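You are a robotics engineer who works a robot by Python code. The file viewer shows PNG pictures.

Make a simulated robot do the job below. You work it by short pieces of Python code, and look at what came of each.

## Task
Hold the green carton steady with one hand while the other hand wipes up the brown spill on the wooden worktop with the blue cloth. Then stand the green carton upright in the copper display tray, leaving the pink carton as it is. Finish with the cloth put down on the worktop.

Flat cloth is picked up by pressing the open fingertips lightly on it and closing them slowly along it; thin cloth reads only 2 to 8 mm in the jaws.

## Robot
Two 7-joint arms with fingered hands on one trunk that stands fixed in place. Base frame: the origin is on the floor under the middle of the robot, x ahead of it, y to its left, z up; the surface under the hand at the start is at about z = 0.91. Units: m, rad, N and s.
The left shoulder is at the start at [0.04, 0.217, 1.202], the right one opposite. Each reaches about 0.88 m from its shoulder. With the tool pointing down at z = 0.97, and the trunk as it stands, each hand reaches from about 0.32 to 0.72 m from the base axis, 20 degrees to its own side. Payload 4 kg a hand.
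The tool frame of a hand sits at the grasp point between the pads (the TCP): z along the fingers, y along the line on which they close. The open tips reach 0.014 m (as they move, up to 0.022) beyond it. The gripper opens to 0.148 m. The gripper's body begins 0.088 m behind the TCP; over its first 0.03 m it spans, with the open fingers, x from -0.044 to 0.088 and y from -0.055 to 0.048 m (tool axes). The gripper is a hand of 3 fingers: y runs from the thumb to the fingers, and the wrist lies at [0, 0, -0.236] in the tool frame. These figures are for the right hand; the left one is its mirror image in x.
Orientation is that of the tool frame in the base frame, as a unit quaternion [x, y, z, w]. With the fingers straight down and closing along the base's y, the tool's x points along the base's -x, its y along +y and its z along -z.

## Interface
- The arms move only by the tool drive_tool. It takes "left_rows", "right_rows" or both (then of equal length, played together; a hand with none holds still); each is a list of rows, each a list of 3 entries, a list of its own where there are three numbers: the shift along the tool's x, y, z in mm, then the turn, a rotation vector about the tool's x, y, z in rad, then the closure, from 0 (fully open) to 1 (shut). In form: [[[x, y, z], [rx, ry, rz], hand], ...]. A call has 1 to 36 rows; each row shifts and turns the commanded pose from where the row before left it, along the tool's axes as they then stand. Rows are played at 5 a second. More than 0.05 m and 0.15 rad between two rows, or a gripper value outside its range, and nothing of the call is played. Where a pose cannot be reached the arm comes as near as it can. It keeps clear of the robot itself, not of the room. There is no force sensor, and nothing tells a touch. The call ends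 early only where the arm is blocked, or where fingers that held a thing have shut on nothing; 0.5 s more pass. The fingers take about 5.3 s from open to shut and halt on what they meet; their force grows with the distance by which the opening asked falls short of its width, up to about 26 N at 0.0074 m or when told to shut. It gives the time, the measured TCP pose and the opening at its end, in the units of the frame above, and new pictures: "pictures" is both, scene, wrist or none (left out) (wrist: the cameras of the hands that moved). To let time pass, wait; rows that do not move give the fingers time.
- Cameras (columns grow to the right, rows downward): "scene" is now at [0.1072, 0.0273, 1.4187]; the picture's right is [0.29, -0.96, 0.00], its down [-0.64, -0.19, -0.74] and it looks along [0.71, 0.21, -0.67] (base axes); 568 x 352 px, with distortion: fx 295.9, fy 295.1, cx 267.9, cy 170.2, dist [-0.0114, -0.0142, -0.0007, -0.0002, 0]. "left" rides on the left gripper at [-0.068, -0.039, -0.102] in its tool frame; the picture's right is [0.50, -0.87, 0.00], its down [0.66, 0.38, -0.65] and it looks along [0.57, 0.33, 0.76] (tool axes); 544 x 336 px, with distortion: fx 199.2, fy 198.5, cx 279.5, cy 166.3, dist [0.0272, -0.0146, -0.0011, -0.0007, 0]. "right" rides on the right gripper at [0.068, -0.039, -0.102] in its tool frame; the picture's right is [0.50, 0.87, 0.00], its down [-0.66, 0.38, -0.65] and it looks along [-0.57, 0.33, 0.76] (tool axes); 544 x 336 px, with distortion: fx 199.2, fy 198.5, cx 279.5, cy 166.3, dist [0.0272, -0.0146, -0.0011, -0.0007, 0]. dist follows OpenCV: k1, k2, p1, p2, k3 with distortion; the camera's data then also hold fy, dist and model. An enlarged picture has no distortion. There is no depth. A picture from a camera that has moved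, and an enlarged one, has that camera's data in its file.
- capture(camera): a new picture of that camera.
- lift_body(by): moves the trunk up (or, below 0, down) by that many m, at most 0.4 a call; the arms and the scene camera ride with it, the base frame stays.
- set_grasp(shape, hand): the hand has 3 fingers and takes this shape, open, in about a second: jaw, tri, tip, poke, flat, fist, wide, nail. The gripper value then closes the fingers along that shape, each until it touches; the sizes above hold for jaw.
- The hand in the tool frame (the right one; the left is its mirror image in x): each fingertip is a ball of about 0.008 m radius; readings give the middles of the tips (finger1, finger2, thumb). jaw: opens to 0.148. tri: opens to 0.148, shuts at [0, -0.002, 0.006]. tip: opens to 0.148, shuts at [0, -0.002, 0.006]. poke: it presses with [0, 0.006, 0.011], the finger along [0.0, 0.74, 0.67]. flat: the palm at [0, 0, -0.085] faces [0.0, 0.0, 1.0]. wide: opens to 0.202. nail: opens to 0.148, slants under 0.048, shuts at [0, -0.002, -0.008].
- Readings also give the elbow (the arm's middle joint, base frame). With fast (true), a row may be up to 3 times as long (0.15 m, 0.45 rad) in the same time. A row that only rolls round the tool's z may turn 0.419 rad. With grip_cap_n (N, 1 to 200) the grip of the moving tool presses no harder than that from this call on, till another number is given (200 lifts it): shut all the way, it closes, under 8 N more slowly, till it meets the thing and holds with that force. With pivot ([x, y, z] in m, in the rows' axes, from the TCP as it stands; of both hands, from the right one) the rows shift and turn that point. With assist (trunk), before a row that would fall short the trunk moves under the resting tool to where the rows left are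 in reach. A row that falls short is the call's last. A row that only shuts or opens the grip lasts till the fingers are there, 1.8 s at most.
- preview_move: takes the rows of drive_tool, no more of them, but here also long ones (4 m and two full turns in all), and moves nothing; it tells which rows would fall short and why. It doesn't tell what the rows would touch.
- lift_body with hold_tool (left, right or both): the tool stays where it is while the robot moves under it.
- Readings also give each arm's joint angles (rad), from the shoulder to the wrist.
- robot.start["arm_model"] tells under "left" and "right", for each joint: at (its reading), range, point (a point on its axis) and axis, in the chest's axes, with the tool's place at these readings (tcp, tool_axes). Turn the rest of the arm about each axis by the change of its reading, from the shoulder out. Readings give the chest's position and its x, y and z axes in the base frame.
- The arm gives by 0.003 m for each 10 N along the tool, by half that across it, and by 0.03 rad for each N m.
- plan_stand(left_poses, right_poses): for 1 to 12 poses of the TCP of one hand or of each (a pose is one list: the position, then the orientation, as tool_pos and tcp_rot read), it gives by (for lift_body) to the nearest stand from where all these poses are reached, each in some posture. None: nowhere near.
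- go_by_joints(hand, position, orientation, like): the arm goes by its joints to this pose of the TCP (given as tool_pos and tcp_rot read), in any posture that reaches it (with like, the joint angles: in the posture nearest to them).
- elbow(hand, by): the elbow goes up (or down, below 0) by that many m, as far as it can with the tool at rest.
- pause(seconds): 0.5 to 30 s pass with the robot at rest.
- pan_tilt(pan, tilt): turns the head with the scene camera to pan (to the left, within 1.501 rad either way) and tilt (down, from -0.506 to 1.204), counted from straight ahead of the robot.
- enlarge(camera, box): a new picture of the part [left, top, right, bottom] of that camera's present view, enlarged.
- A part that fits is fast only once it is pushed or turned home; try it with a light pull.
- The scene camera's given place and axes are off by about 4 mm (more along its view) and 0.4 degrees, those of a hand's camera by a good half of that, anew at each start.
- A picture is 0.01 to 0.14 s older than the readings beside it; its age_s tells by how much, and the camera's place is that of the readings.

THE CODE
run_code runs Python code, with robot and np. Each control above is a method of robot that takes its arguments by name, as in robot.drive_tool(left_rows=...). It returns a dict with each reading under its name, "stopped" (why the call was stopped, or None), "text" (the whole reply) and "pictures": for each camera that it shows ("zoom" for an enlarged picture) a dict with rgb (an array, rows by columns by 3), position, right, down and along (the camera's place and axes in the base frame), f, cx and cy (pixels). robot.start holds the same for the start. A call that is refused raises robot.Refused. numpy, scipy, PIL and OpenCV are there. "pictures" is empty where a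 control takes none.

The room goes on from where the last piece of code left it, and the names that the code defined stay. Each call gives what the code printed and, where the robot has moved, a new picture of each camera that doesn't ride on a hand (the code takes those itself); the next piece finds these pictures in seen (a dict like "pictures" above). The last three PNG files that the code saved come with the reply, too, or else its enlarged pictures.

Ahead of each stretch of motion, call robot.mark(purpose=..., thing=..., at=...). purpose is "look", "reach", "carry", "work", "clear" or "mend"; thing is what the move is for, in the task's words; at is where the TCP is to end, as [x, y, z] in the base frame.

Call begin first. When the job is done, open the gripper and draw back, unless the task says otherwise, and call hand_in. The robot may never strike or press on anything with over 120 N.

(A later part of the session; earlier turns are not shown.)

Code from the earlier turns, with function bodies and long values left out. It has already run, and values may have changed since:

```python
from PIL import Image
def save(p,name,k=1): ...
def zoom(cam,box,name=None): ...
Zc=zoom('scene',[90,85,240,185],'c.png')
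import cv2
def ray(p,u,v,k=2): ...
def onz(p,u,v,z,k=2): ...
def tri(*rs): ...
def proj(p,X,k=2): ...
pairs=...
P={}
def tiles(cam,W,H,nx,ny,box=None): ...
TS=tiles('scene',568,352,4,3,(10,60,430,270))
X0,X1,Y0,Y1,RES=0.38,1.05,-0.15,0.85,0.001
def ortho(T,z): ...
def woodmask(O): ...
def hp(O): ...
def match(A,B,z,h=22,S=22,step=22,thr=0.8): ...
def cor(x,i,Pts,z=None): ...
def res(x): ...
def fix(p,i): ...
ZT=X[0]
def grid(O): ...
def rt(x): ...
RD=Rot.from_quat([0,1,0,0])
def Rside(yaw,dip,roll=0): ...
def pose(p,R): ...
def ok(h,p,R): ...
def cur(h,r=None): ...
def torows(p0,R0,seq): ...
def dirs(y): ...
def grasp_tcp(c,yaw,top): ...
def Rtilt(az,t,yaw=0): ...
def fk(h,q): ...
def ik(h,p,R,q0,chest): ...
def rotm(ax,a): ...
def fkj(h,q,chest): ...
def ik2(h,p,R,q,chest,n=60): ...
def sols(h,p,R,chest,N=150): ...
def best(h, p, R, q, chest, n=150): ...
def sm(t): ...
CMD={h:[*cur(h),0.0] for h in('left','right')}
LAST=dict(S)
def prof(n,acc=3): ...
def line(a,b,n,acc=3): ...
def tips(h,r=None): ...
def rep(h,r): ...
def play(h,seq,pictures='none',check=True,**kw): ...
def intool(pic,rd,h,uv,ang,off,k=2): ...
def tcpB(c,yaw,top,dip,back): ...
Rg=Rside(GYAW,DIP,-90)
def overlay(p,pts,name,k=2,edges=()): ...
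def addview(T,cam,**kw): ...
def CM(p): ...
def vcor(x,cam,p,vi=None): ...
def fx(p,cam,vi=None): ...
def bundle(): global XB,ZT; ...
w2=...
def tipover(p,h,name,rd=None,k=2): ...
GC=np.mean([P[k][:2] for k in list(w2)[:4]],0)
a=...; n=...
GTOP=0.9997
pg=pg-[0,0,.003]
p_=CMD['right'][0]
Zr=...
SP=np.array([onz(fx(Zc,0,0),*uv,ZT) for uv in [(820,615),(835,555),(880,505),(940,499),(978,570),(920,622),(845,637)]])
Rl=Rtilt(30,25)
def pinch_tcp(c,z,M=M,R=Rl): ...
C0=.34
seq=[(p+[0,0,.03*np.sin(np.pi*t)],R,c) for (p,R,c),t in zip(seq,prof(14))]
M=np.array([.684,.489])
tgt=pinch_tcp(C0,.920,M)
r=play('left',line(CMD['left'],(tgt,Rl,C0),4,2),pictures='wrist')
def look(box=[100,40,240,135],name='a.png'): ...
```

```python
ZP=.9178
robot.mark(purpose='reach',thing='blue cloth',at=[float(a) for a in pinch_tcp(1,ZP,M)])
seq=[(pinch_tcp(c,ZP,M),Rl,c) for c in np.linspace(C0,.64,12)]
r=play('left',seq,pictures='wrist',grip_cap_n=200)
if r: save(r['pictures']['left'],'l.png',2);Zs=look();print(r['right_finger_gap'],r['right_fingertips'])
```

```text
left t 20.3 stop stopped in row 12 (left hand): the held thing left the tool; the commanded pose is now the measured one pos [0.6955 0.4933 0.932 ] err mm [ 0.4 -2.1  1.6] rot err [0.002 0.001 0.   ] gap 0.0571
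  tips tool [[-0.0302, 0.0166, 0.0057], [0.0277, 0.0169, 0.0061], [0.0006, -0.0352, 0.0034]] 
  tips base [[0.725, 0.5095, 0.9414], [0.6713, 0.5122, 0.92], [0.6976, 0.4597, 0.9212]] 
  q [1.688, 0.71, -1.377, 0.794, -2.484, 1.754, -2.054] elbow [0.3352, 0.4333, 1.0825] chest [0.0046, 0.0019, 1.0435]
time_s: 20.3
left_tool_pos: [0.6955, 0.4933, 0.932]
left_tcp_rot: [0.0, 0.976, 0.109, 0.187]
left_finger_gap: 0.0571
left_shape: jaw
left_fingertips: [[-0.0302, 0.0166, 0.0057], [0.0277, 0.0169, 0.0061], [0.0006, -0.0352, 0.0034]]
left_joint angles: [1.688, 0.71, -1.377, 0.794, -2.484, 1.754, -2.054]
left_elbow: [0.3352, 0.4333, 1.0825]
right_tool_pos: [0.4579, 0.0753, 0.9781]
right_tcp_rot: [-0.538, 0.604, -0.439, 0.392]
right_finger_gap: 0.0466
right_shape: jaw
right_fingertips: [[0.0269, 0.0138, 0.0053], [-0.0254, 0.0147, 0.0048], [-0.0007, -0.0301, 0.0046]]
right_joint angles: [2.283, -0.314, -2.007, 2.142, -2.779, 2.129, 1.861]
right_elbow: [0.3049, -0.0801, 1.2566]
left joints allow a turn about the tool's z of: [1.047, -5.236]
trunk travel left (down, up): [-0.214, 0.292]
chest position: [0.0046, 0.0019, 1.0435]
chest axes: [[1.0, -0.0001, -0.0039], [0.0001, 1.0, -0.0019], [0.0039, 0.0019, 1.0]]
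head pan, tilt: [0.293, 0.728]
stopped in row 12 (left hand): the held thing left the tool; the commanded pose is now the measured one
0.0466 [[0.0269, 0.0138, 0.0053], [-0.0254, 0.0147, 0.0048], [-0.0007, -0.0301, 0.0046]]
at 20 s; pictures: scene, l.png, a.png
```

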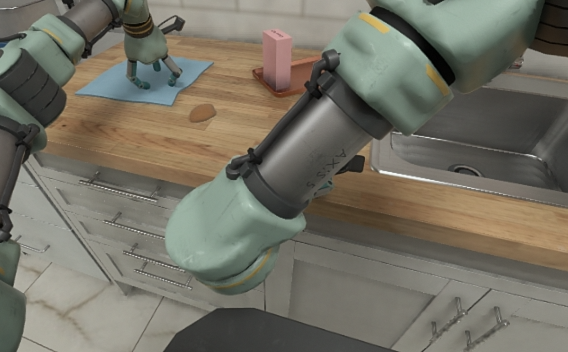

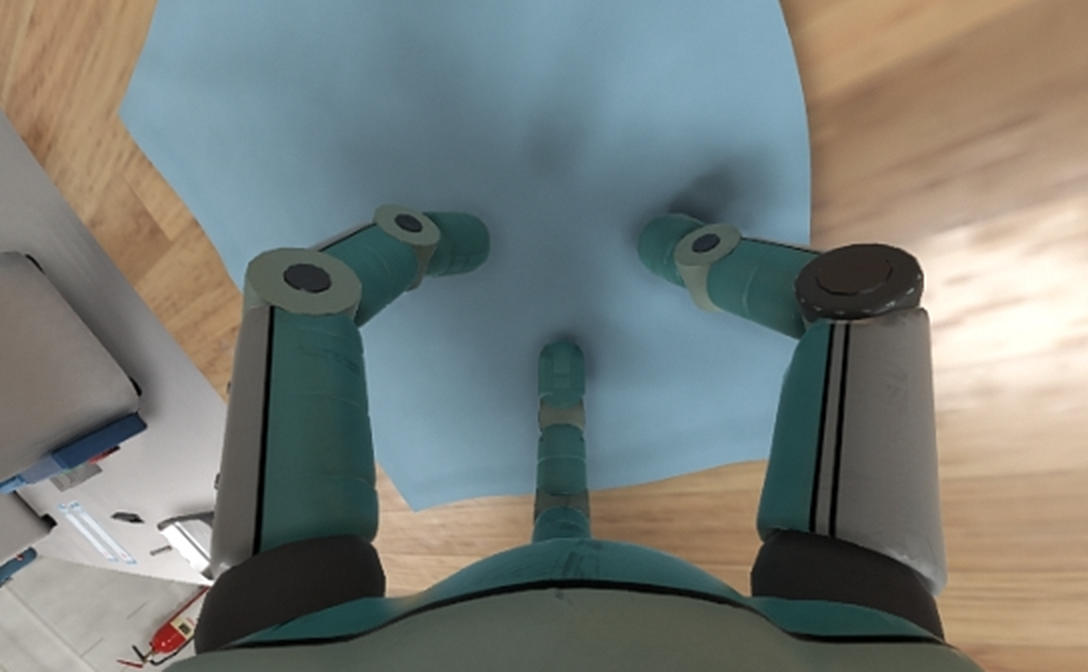

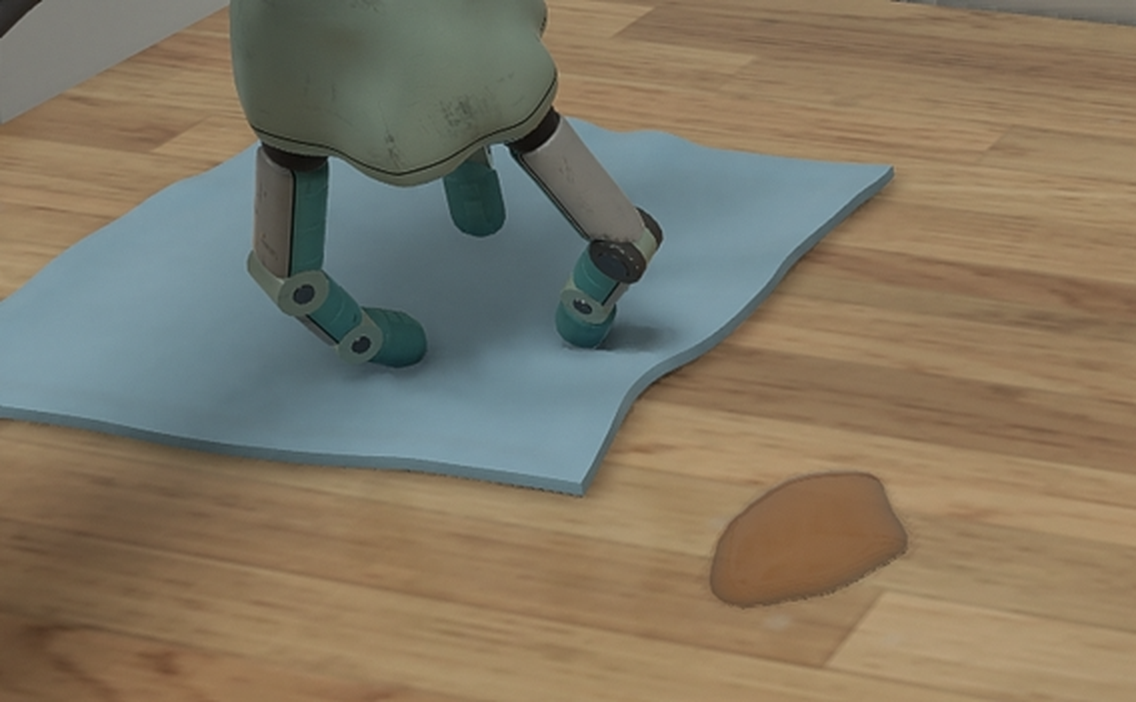

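```python
CMD['left']=[*cur('left',LAST),.64]
Z1=look([125,60,205,110],'a.png')
Z2=robot.enlarge(camera='left',box=[190,60,420,240])['pictures']['zoom'];save(Z2,'b.png',2)
Zr=robot.enlarge(camera='right',box=[170,130,290,260])['pictures']['zoom'];save(Zr,'c.png',2)
```

```text
at 20 s; pictures: a.png, b.png, c.png
```

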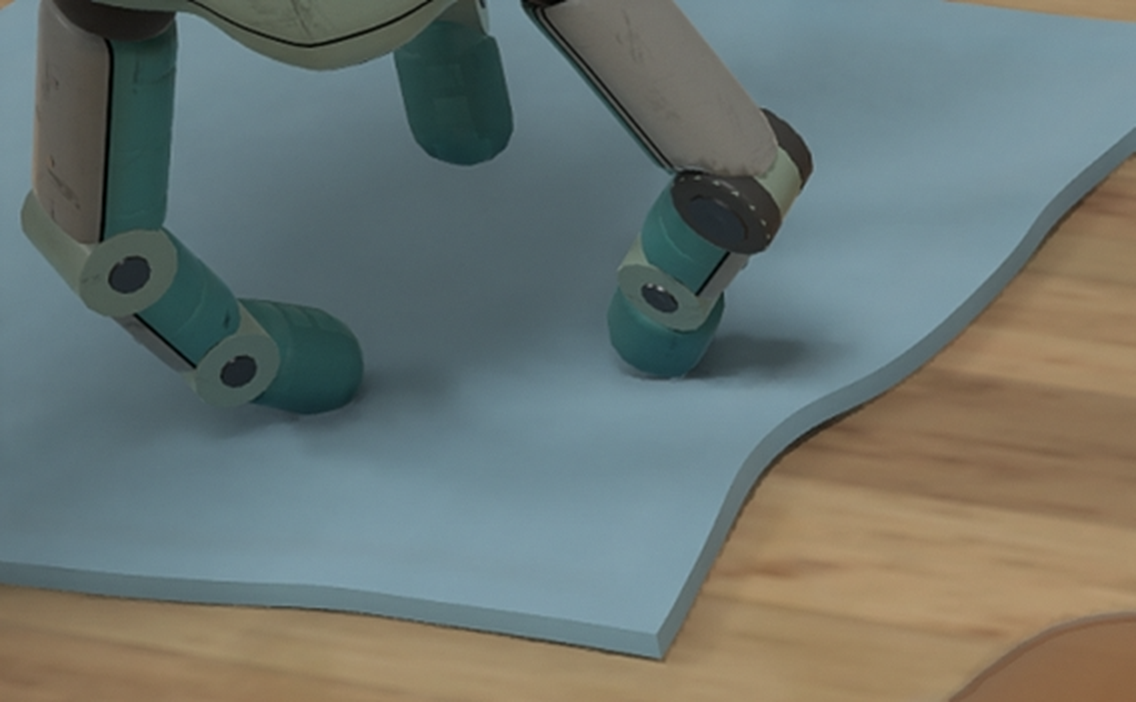

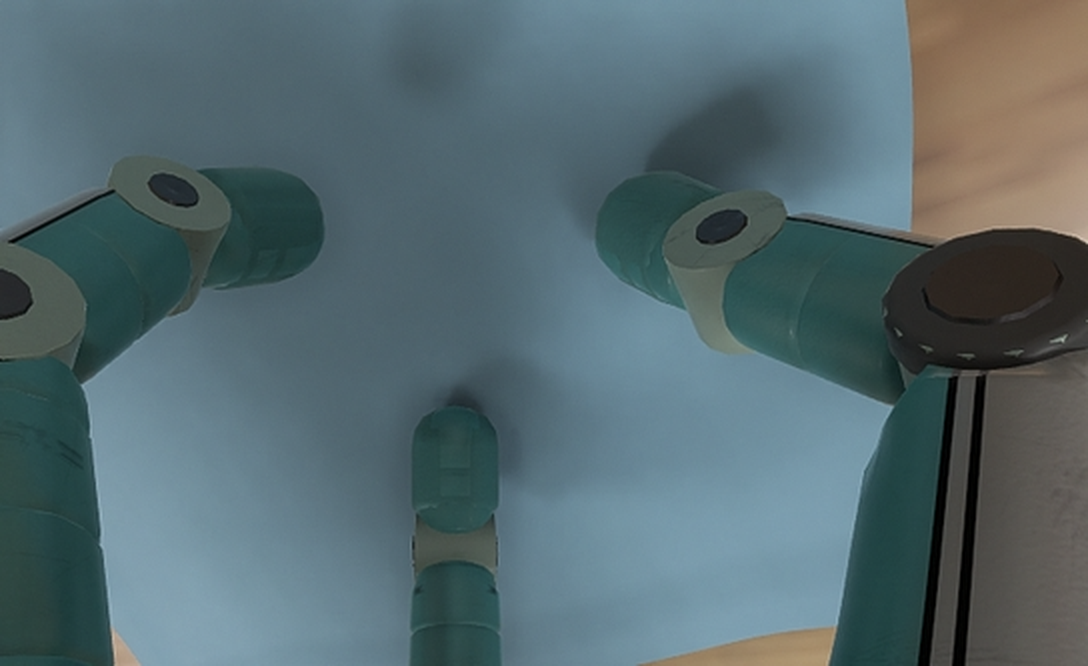

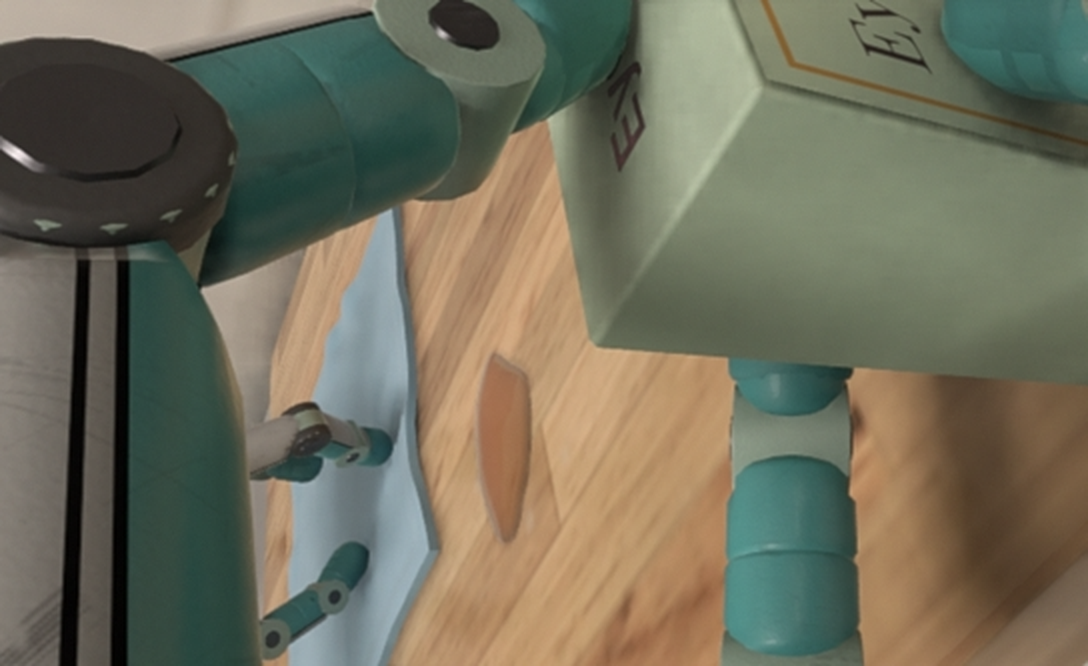

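```python
M0=tips('left')[1:,:2].mean(0);M1=np.array([.562,.472]);ZP=.9165
seq=[(pinch_tcp(.64,ZP,M0),Rl,.64)]
for t in prof(14):
    R=Rtilt(30,25*(1-t));seq.append((pinch_tcp(.64,ZP,M0+(M1-M0)*t,R),R,.64))
robot.mark(purpose='mend',thing='blue cloth',at=[float(a) for a in seq[-1][0]])
r=play('left',seq,pictures='wrist')
if r: save(r['pictures']['left'],'l.png',2);Zs=look([40,50,230,160])
```

```text
left t 23.7 stop None pos [0.5774 0.4808 0.9279] err mm [0.7 0.3 5.4] rot err [-0.004 -0.004 -0.006] gap 0.0516
  tips tool [[-0.0302, 0.0166, 0.0057], [0.031, 0.017, 0.006], [-0.0006, -0.0355, 0.0061]] 
  tips base [[0.6077, 0.4972, 0.9223], [0.5465, 0.498, 0.9217], [0.5778, 0.4453, 0.9219]] 
  q [1.801, 0.836, -1.585, 0.902, -2.342, 2.232, -2.304] elbow [0.3009, 0.469, 1.1015] chest [0.0037, 0.0025, 1.0438]
at 24 s; pictures: scene, l.png, a.png
```

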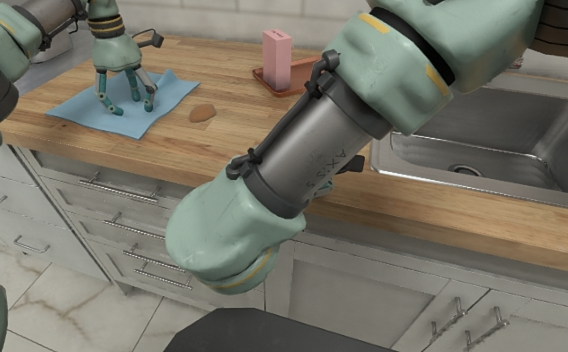

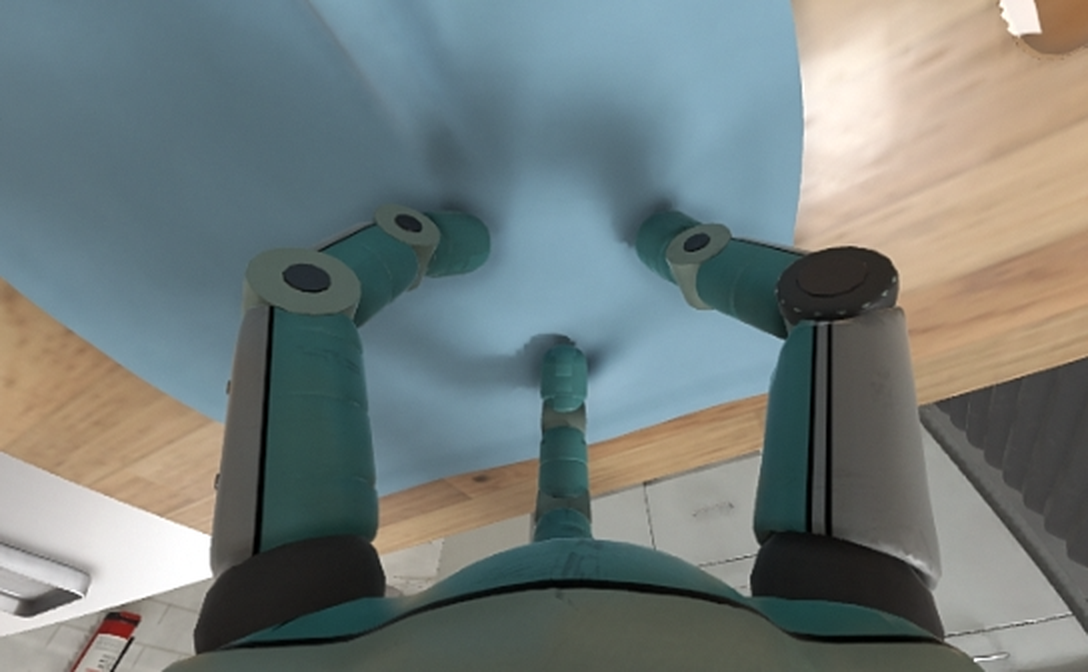

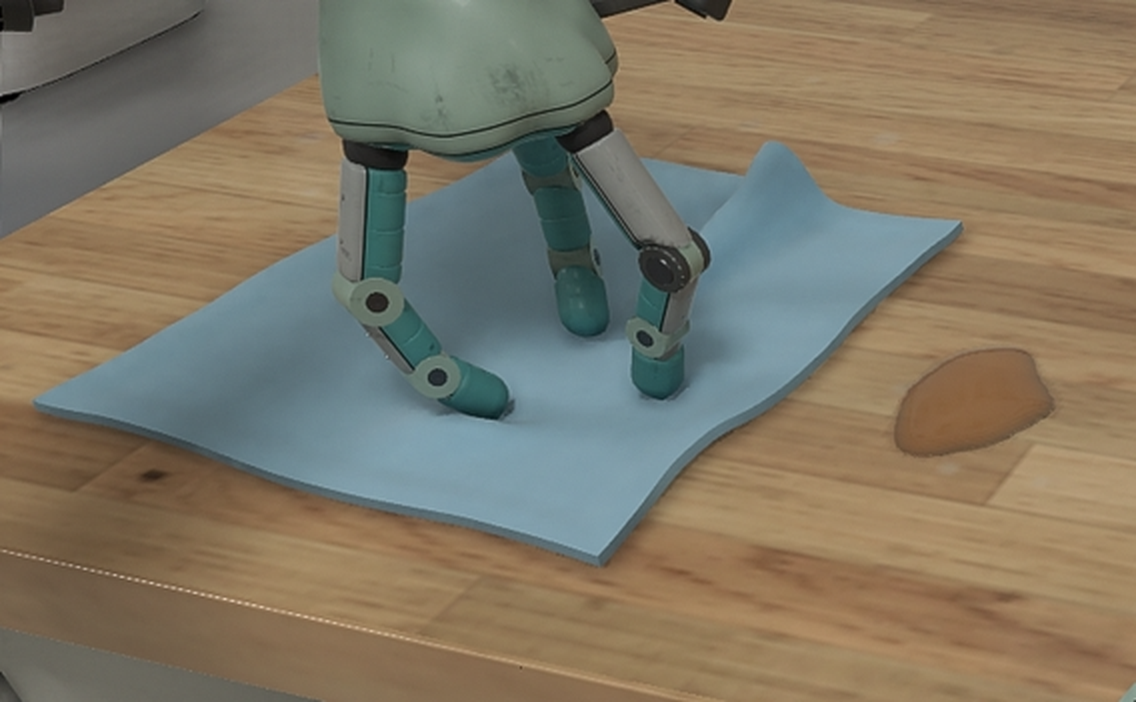

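```python
Zs_=fx(Zs,0)
for uv in[(34,403),(598,558),(962,223),(680,470),(800,370),(300,485)]: print(onz(Zs_,*uv,ZT+.006))
pc=np.array([.590,.508,.0]);print(np.linalg.norm(pc+[0,0,.94+.236]-[.039,.216,1.043]))
p_=CMD['left'][0];seq=[(np.array([*p_[:2],.936]),RD,.64)]
n=15
for i,t in enumerate(prof(n)):
    seq.append((np.array([*(p_+(pc-p_)*t)[:2],.942-.005*max(0,i-10)/4]),RD,.64-.56*(i+1)/n))
seq+=[(pc+[0,0,z],RD,.08) for z in(.934,.930,.927,.925)]
robot.mark(purpose='mend',thing='blue cloth',at=[float(a) for a in seq[-1][0]])
r=play('left',seq,pictures='wrist')
if r: save(r['pictures']['left'],'l.png',2);Zs=look([40,50,230,160])
```

```text
[0.4996 0.6621 0.9166]
[0.4763 0.4011 0.9166]
[0.7321 0.3961 0.9166]
[0.5296 0.4046 0.9166]
[0.6023 0.3995 0.9166]
[0.4834 0.5271 0.9166]
0.6376158718225261
left t 28.3 stop None pos [0.5903 0.5095 0.9274] err mm [0.3 1.5 2.4] rot err [-0.004 -0.002 -0.002] gap 0.137
  tips tool [[-0.0661, 0.0387, 0.0067], [0.066, 0.0383, 0.0057], [0.0008, -0.0775, 0.0058]] 
  tips base [[0.6565, 0.548, 0.9207], [0.5244, 0.5479, 0.9214], [0.5894, 0.432, 0.9219]] 
  q [1.812, 0.752, -1.639, 0.634, -2.323, 2.203, -2.475] elbow [0.3169, 0.4456, 1.1097] chest [0.0044, 0.0027, 1.0428]
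at 28 s; pictures: scene, l.png, a.png
```

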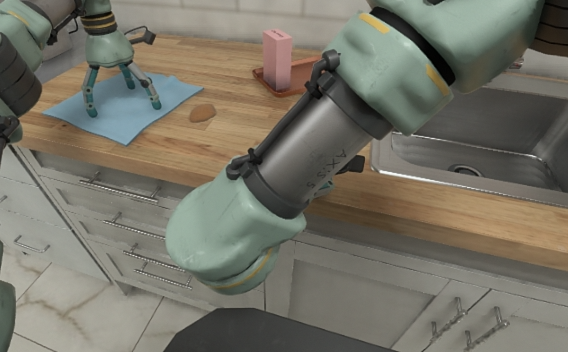

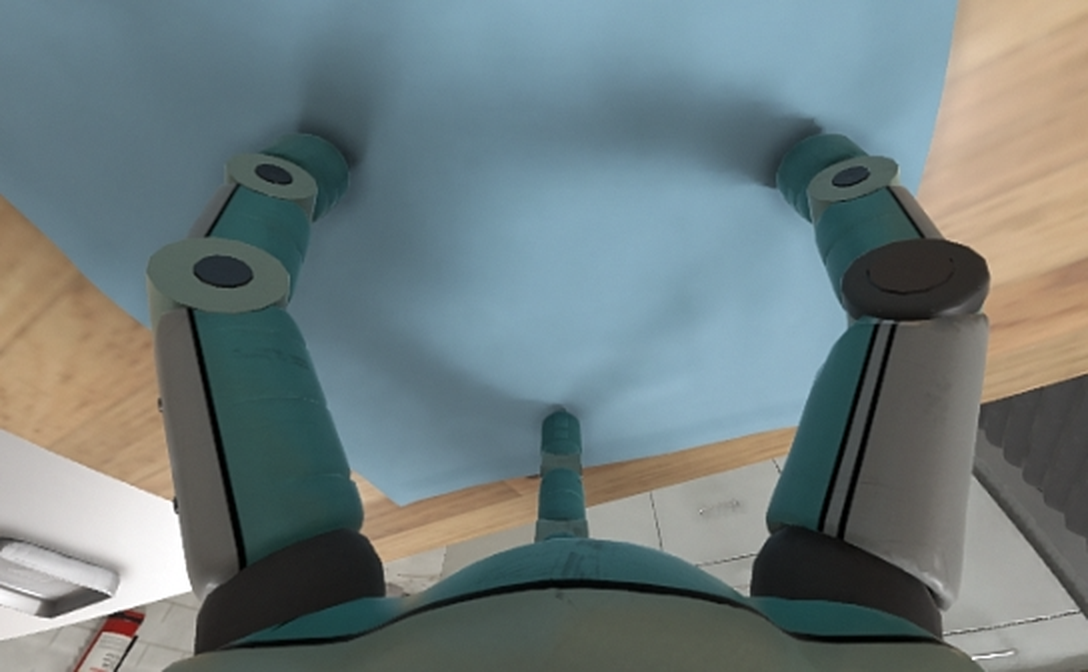

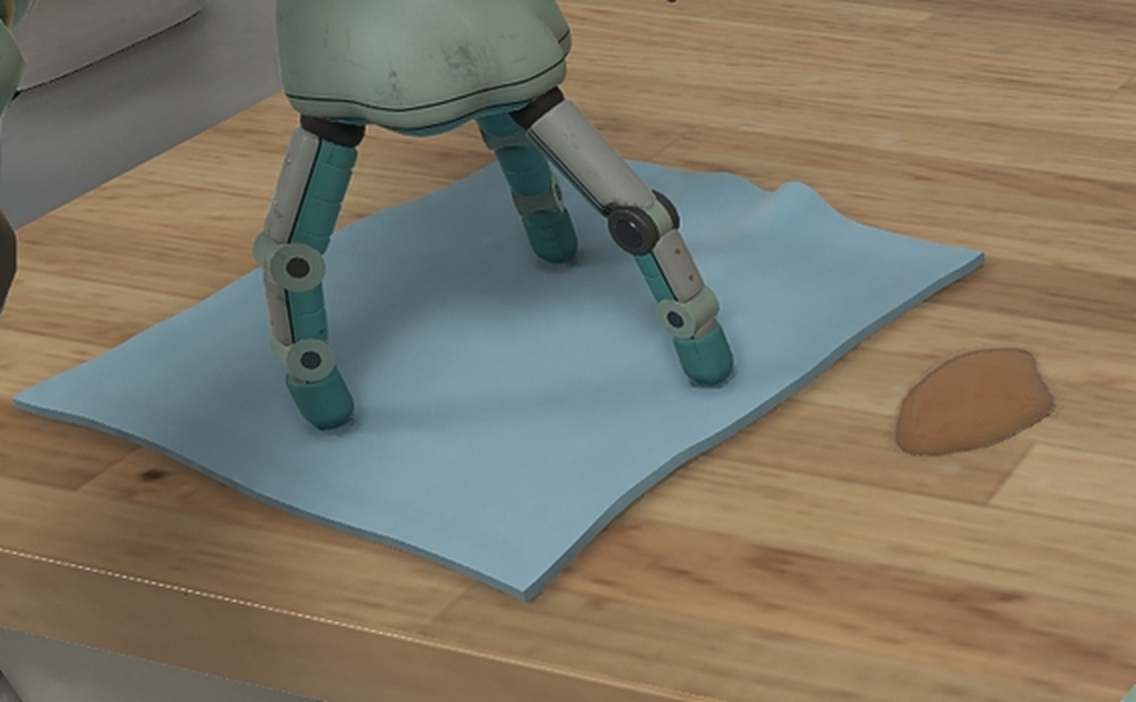

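```python
robot.mark(purpose='reach',thing='blue cloth',at=[.59,.508,.927])
seq=[(pc+[0,0,.9232],RD,c) for c in np.linspace(.08,.44,14)[1:]]
r=play('left',seq,pictures='wrist')
if r: save(r['pictures']['left'],'l.png',2);Zs=look([40,50,230,160])
```

```text
left t 36.4 stop None pos [0.5904 0.5084 0.9239] err mm [0.4 0.4 0.7] rot err [-0.004 -0.002 -0.004] gap 0.0776
  tips tool [[-0.0152, 0.0076, 0.001], [0.014, 0.0077, 0.0014], [-0.0008, -0.0223, 0.0022]] 
  tips base [[0.6056, 0.5159, 0.9229], [0.5764, 0.5162, 0.9224], [0.5911, 0.4861, 0.9218]] 
  q [1.806, 0.756, -1.634, 0.639, -2.32, 2.197, -2.468] elbow [0.3176, 0.4454, 1.1108] chest [0.0046, 0.0026, 1.0428]
at 37 s; pictures: scene, l.png, a.png
```

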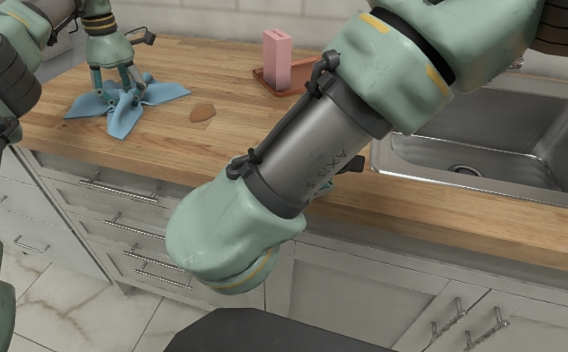

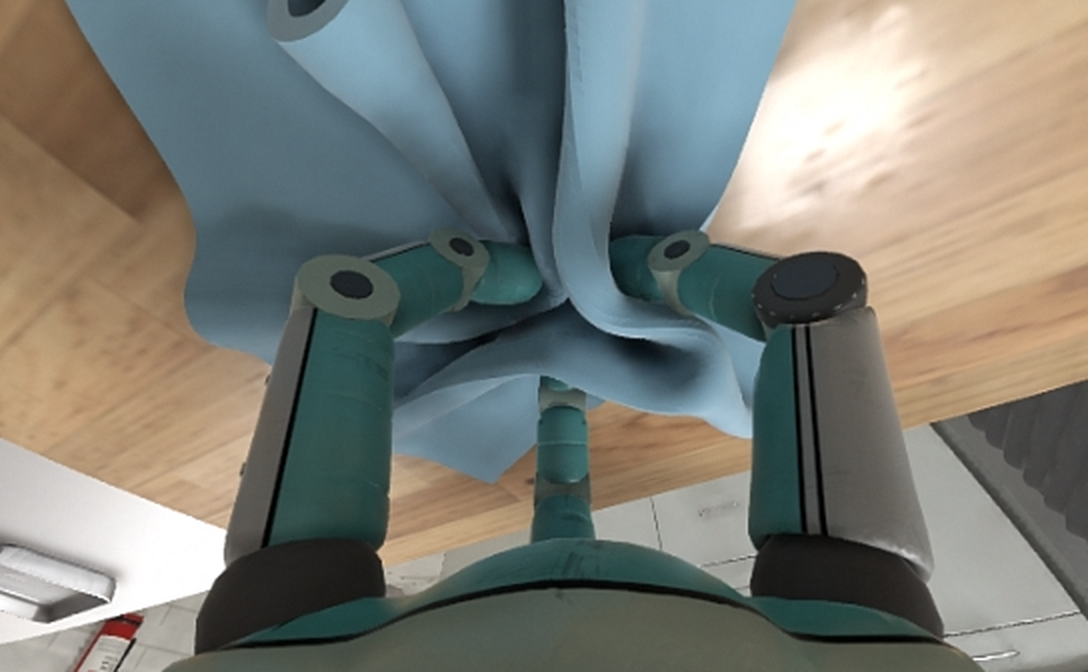

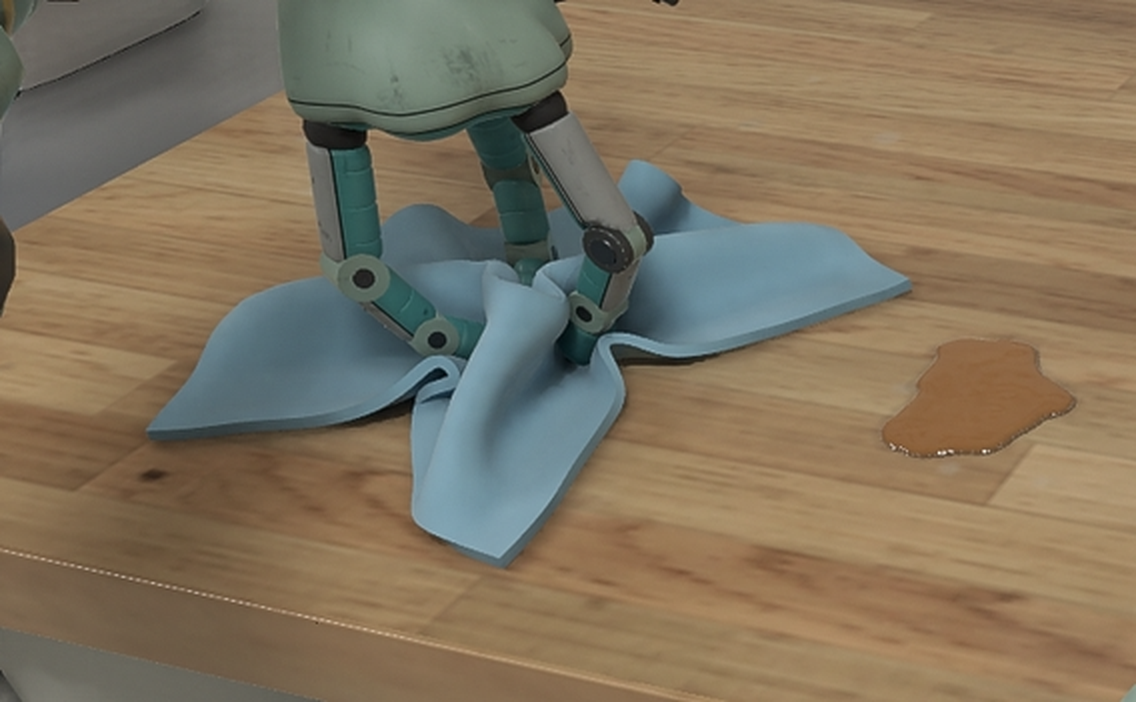

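```python
robot.mark(purpose='reach',thing='blue cloth',at=[.59,.508,.924])
seq=[(pc+[0,0,.9232],RD,c) for c in (.72,1.0)]
r=play('left',seq,pictures='wrist')
if r: save(r['pictures']['left'],'l.png',2);Zs=look([40,50,230,160]);Zsp=look([170,85,240,135],'b.png');print(r['right_finger_gap'],r['right_fingertips'])
```

```text
left t 39.9 stop None pos [0.5899 0.509  0.9255] err mm [-0.1  1.   2.3] rot err [-0.004 -0.004 -0.004] gap 0.0136
  tips tool [[-0.0113, 0.0074, 0.0037], [0.0119, 0.0067, 0.004], [0.0004, -0.011, 0.0054]] 
  tips base [[0.6012, 0.5163, 0.9218], [0.578, 0.5157, 0.9214], [0.5895, 0.498, 0.9201]] 
  q [1.808, 0.752, -1.635, 0.632, -2.32, 2.201, -2.473] elbow [0.3224, 0.4425, 1.1083] chest [0.0042, 0.0023, 1.0428]
0.0475 [[0.0266, 0.0151, 0.0052], [-0.0254, 0.0147, 0.0048], [-0.0007, -0.0301, 0.0046]]
at 40 s; pictures: scene, l.png, a.png, b.png
```

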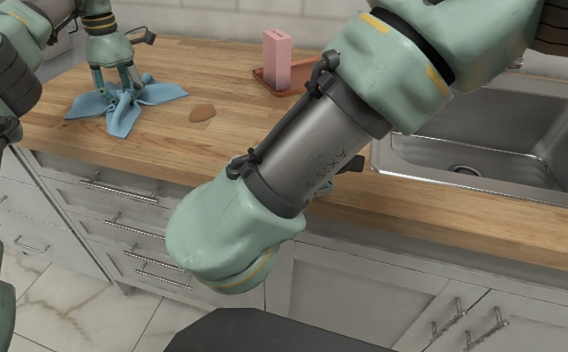

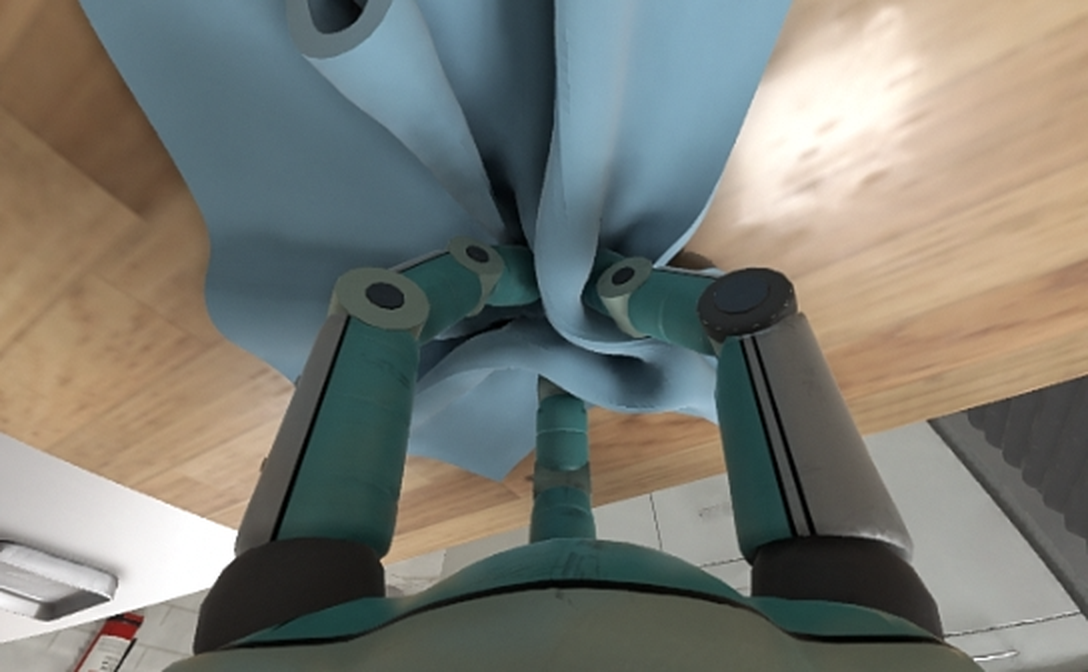

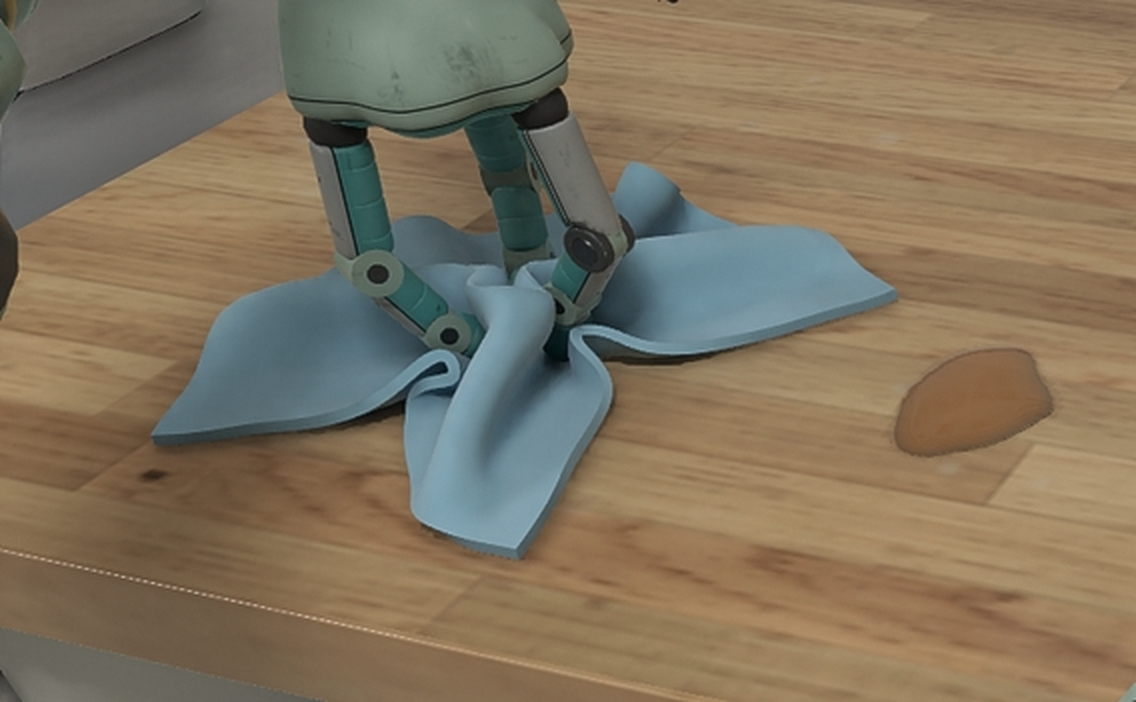

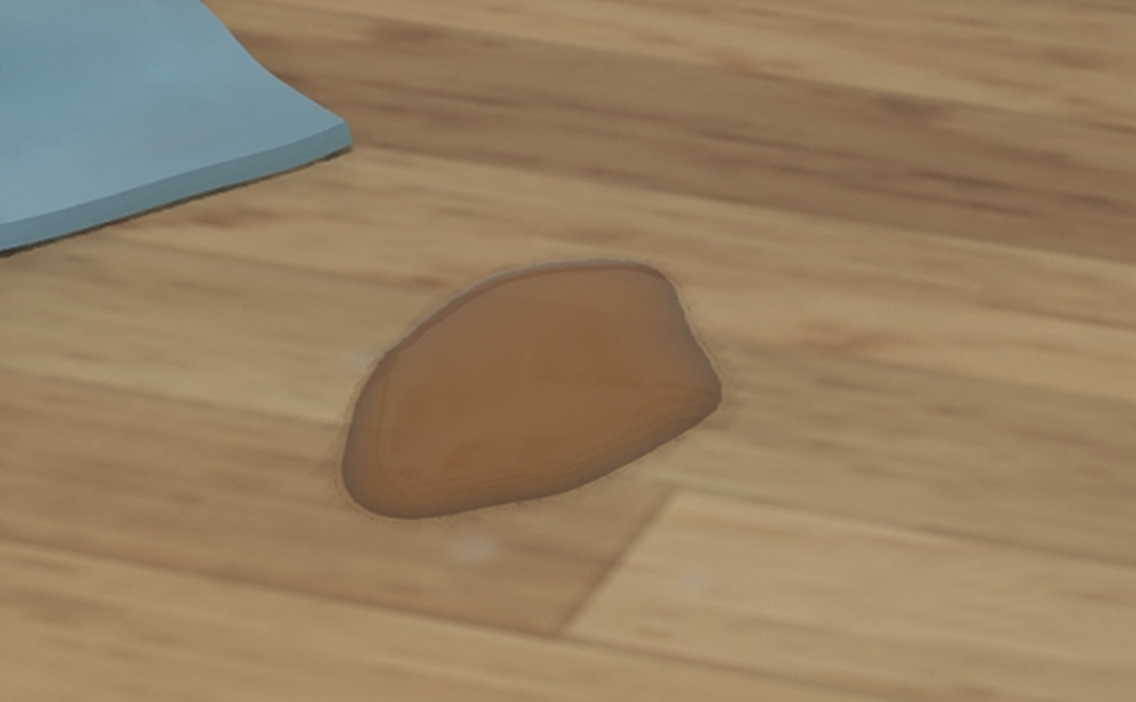

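```python
Rw=Rtilt(30,0,40);ps=np.array([.545,.355,.925])
n=14;seq=line(CMD['left'],(ps,Rw,1.),n,4)
seq=[(p+[0,0,.04*np.sin(np.pi*(i+1)/n)],R,c) for i,(p,R,c) in enumerate(seq)]
robot.mark(purpose='carry',thing='blue cloth',at=[float(a) for a in ps])
r=play('left',seq,pictures='wrist')
if r: save(r['pictures']['left'],'l.png',2);Zs=look([100,55,290,170]);print(r['right_finger_gap'],r['right_fingertips'])
```

```text
left t 43.2 stop None pos [0.5448 0.3558 0.9289] err mm [-0.2  0.8  3.9] rot err [ 0.002 -0.01   0.002] gap 0.0129
  tips tool [[-0.0135, 0.0042, 0.0038], [0.0088, 0.0083, 0.0034], [0.0004, -0.011, 0.0054]] 
  tips base [[0.5525, 0.3677, 0.9252], [0.5328, 0.3565, 0.9254], [0.5516, 0.3471, 0.9236]] 
  q [1.71, 0.852, -1.391, 1.408, -2.416, 2.361, -1.183] elbow [0.2978, 0.4715, 1.085] chest [0.0021, 0.0017, 1.0441]
0.0475 [[0.0266, 0.0151, 0.0052], [-0.0254, 0.0147, 0.0048], [-0.0007, -0.0301, 0.0046]]
at 43 s; pictures: scene, l.png, a.png
```

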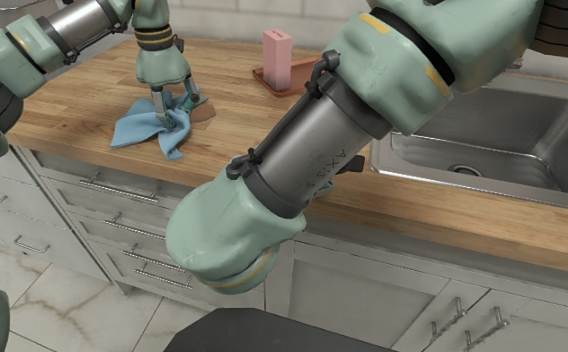

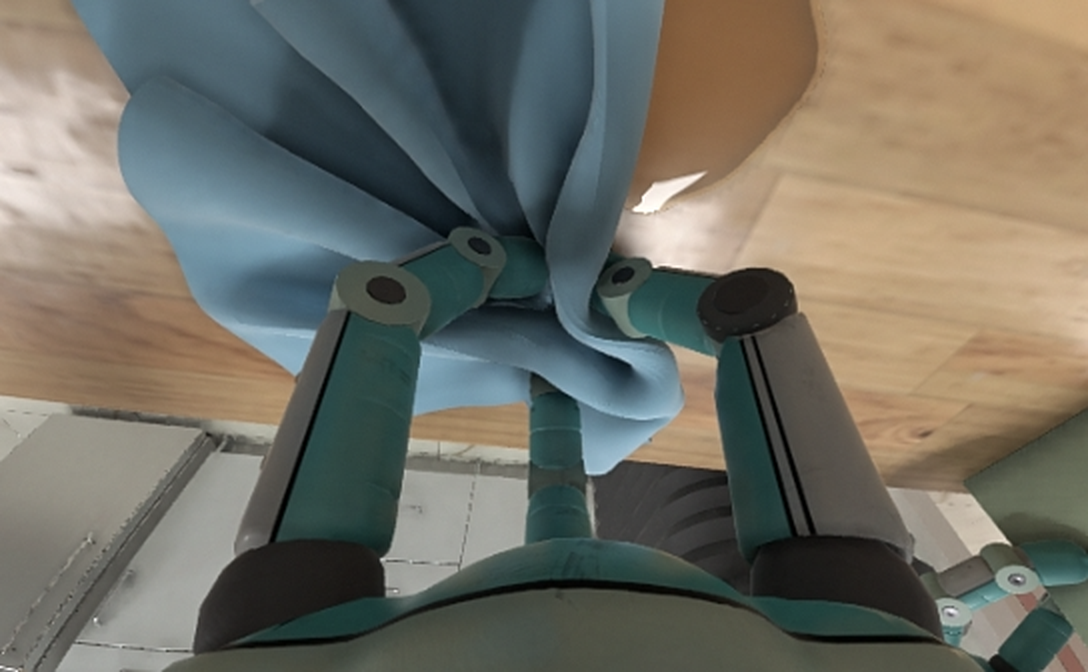

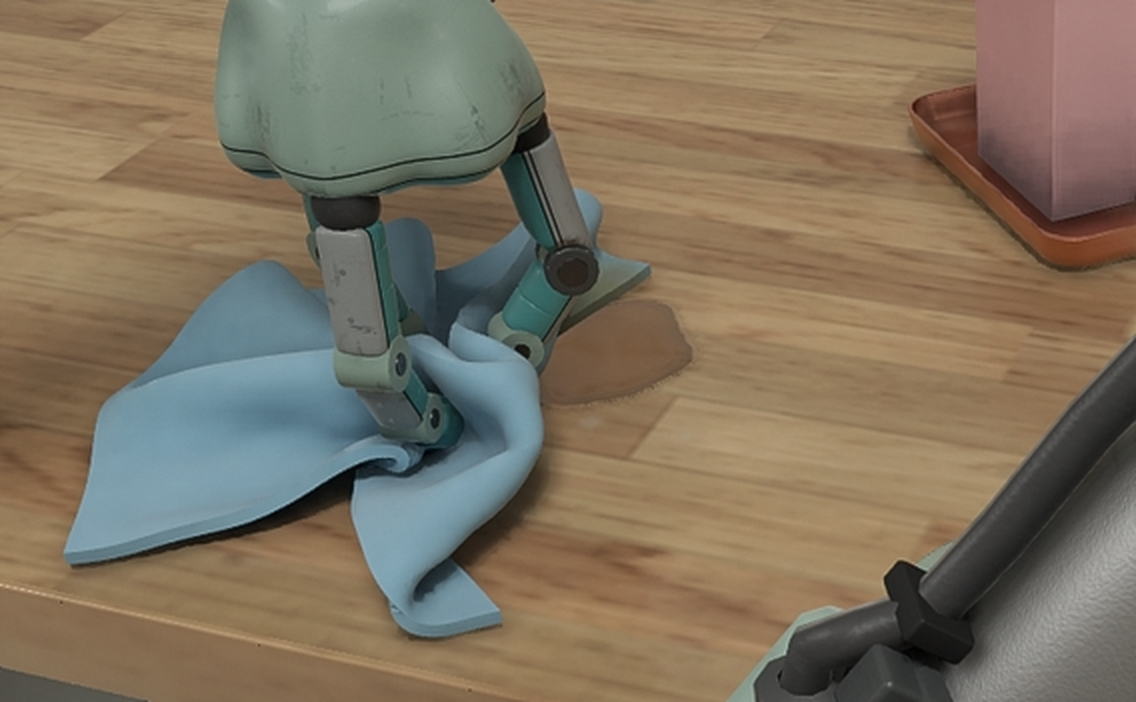

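```python
from scipy.interpolate import CubicSpline
from scipy.ndimage import gaussian_filter1d
def path(pts,n,acc=3,sig=.006):
    pts=np.array(pts,float);d=np.r_[0,np.cumsum(np.linalg.norm(np.diff(pts,axis=0),axis=1))];s=np.linspace(0,d[-1],1000)
    Q=np.stack([np.interp(s,d,pts[:,i]) for i in range(pts.shape[1])],1)
    Qp=np.pad(Q,((300,300),(0,0)),mode='reflect',reflect_type='odd');Q=gaussian_filter1d(Qp,sig/s[1],axis=0)[300:-300]
    d=np.r_[0,np.cumsum(np.linalg.norm(np.diff(Q,axis=0),axis=1))]
    return np.stack([np.interp(prof(n,acc)*d[-1],d,Q[:,i]) for i in range(Q.shape[1])],1)
W=path([(.545,.355),(.57,.347),(.652,.347),(.655,.325),(.552,.325),(.552,.303),(.64,.302),(.635,.36),(.59,.45)],36,2)
seq=[(np.array([*w,.9245]),Rw,1.) for w in W]
robot.mark(purpose='work',thing='brown spill',at=[float(a) for a in seq[-1][0]])
r=play('left',seq,pictures='wrist')
if r: save(r['pictures']['left'],'l.png',2);Zs=look([80,55,290,170]);Zsp=look([165,80,255,140],'b.png');print(r['right_finger_gap'],r['right_fingertips'])
```

```text
left t 50.9 stop None pos [0.5911 0.4487 0.9286] err mm [ 1.1 -1.3  4.1] rot err [-0.006 -0.002 -0.002] gap 0.0129
  tips tool [[-0.0133, 0.0036, 0.0046], [0.0088, 0.0083, 0.0034], [0.0004, -0.011, 0.0054]] 
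  tips base [[0.599, 0.46, 0.924], [0.579, 0.4494, 0.9252], [0.5979, 0.44, 0.9233]] 
  q [1.801, 0.782, -1.592, 0.904, -2.314, 2.222, -1.538] elbow [0.3132, 0.4531, 1.108] chest [0.0029, -0.0001, 1.0439]
0.0471 [[0.0266, 0.0151, 0.0052], [-0.0254, 0.0147, 0.0048], [-0.0008, -0.0312, 0.0048]]
at 51 s; pictures: scene, l.png, a.png, b.png
```

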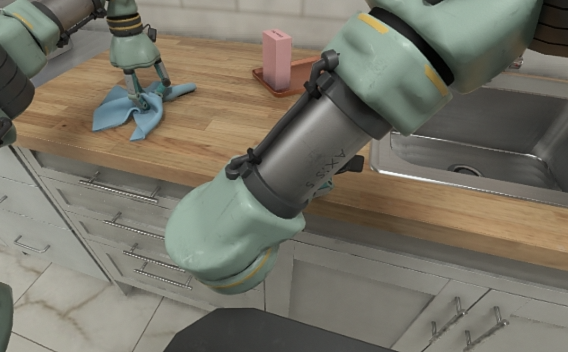

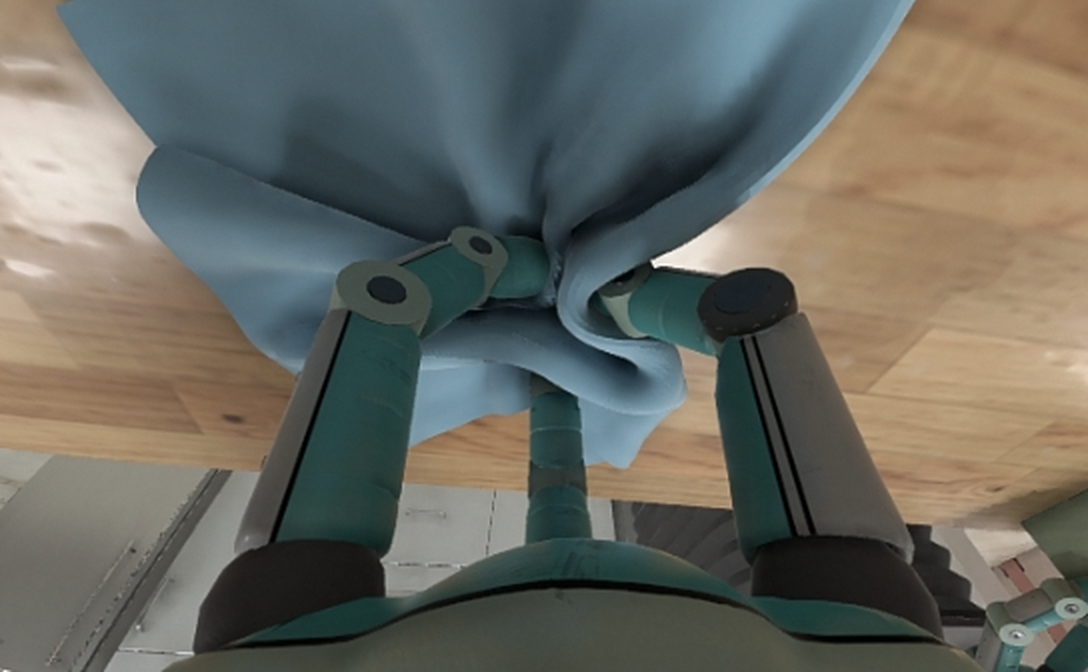

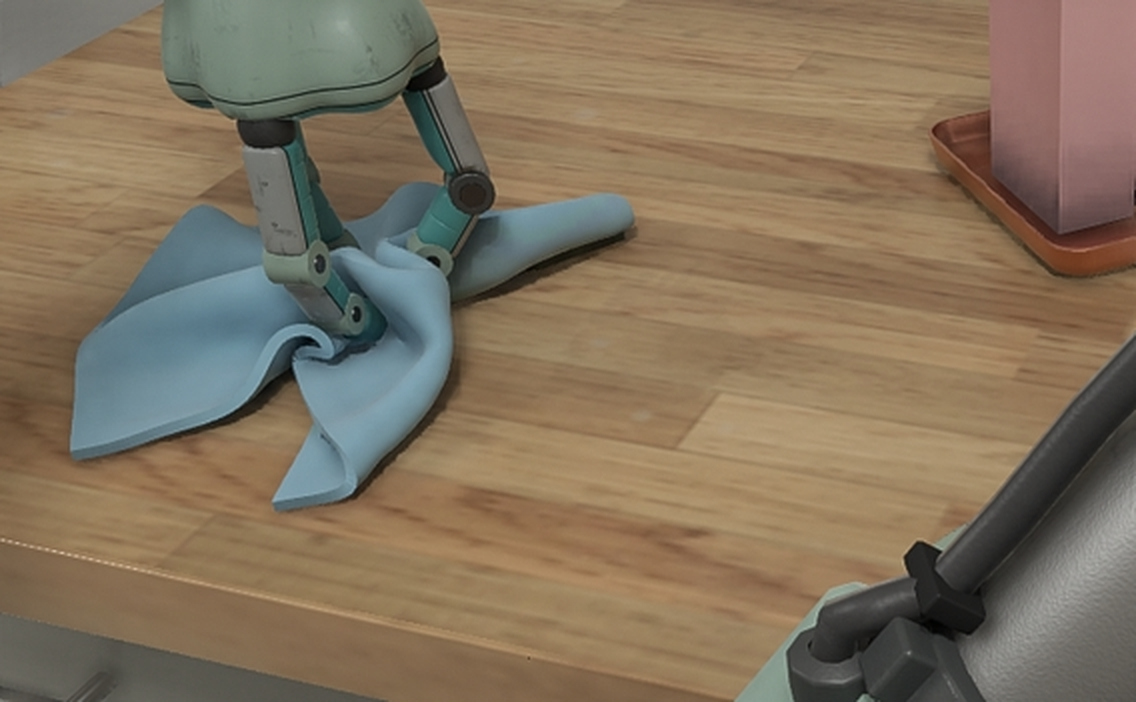

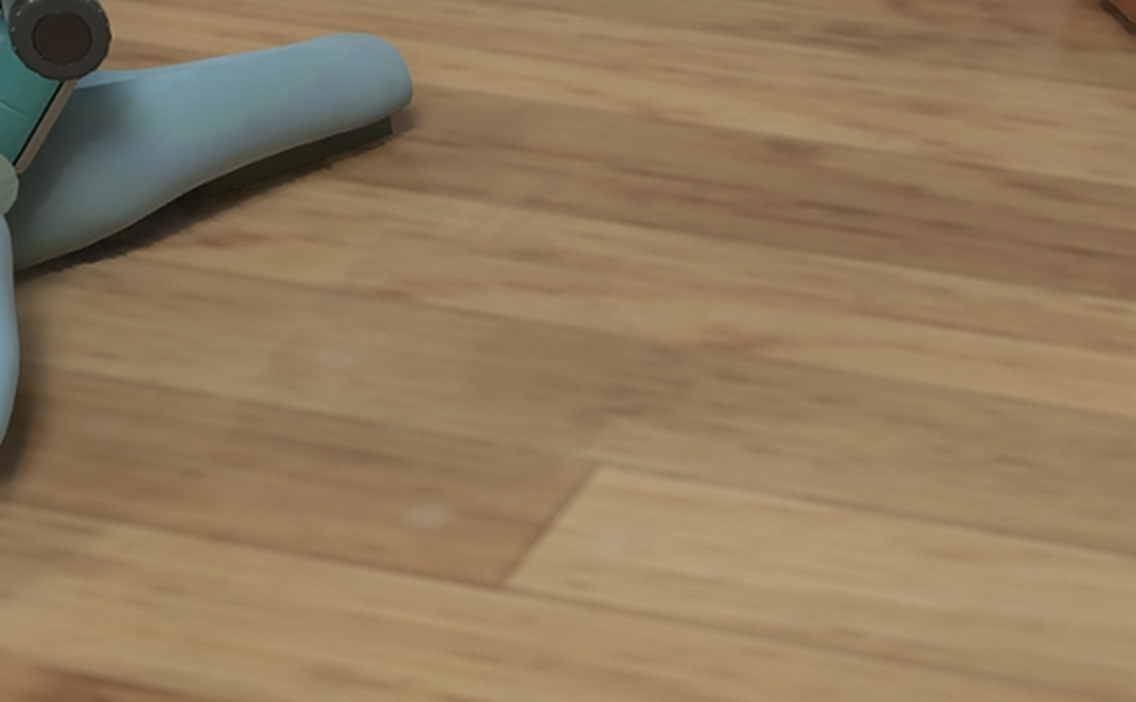

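```python
TS2=tiles('scene',568,352,3,2,(110,60,290,165))
TR3=tiles('right',544,336,1,2,(205,170,275,260))
TL4=tiles('left',544,336,2,2,(300,0,544,220))
A=ortho([fx(p,0,0) for p in TS],ZT);B=ortho([fx(p,0) for p in TS2],ZT);Cc=ortho([fx(p,2) for p in TL4],ZT);D=ortho([fx(p,1) for p in TR3],ZT)
def crop(O): return O[int((X1-.74)/RES):int((X1-.50)/RES),int((Y1-.46)/RES):int((Y1-.20)/RES)]
im=np.vstack([np.hstack([crop(A),crop(B)]),np.hstack([crop(Cc),crop(D)])]).astype(float)
m=np.median(crop(A).reshape(-1,3),0);im=np.clip((im-m)*2.2+m,0,255).astype('uint8')
Image.fromarray(cv2.resize(im,None,fx=2.2,fy=2.2,interpolation=cv2.INTER_CUBIC)).save('a.png')
Z2=robot.enlarge(camera='left',box=[380,0,544,170])['pictures']['zoom'];save(Z2,'b.png',2)
Zr=robot.enlarge(camera='right',box=[150,40,410,240])['pictures']['zoom'];save(Zr,'c.png',2)
```

```text
at 51 s; pictures: a.png, b.png, c.png
```

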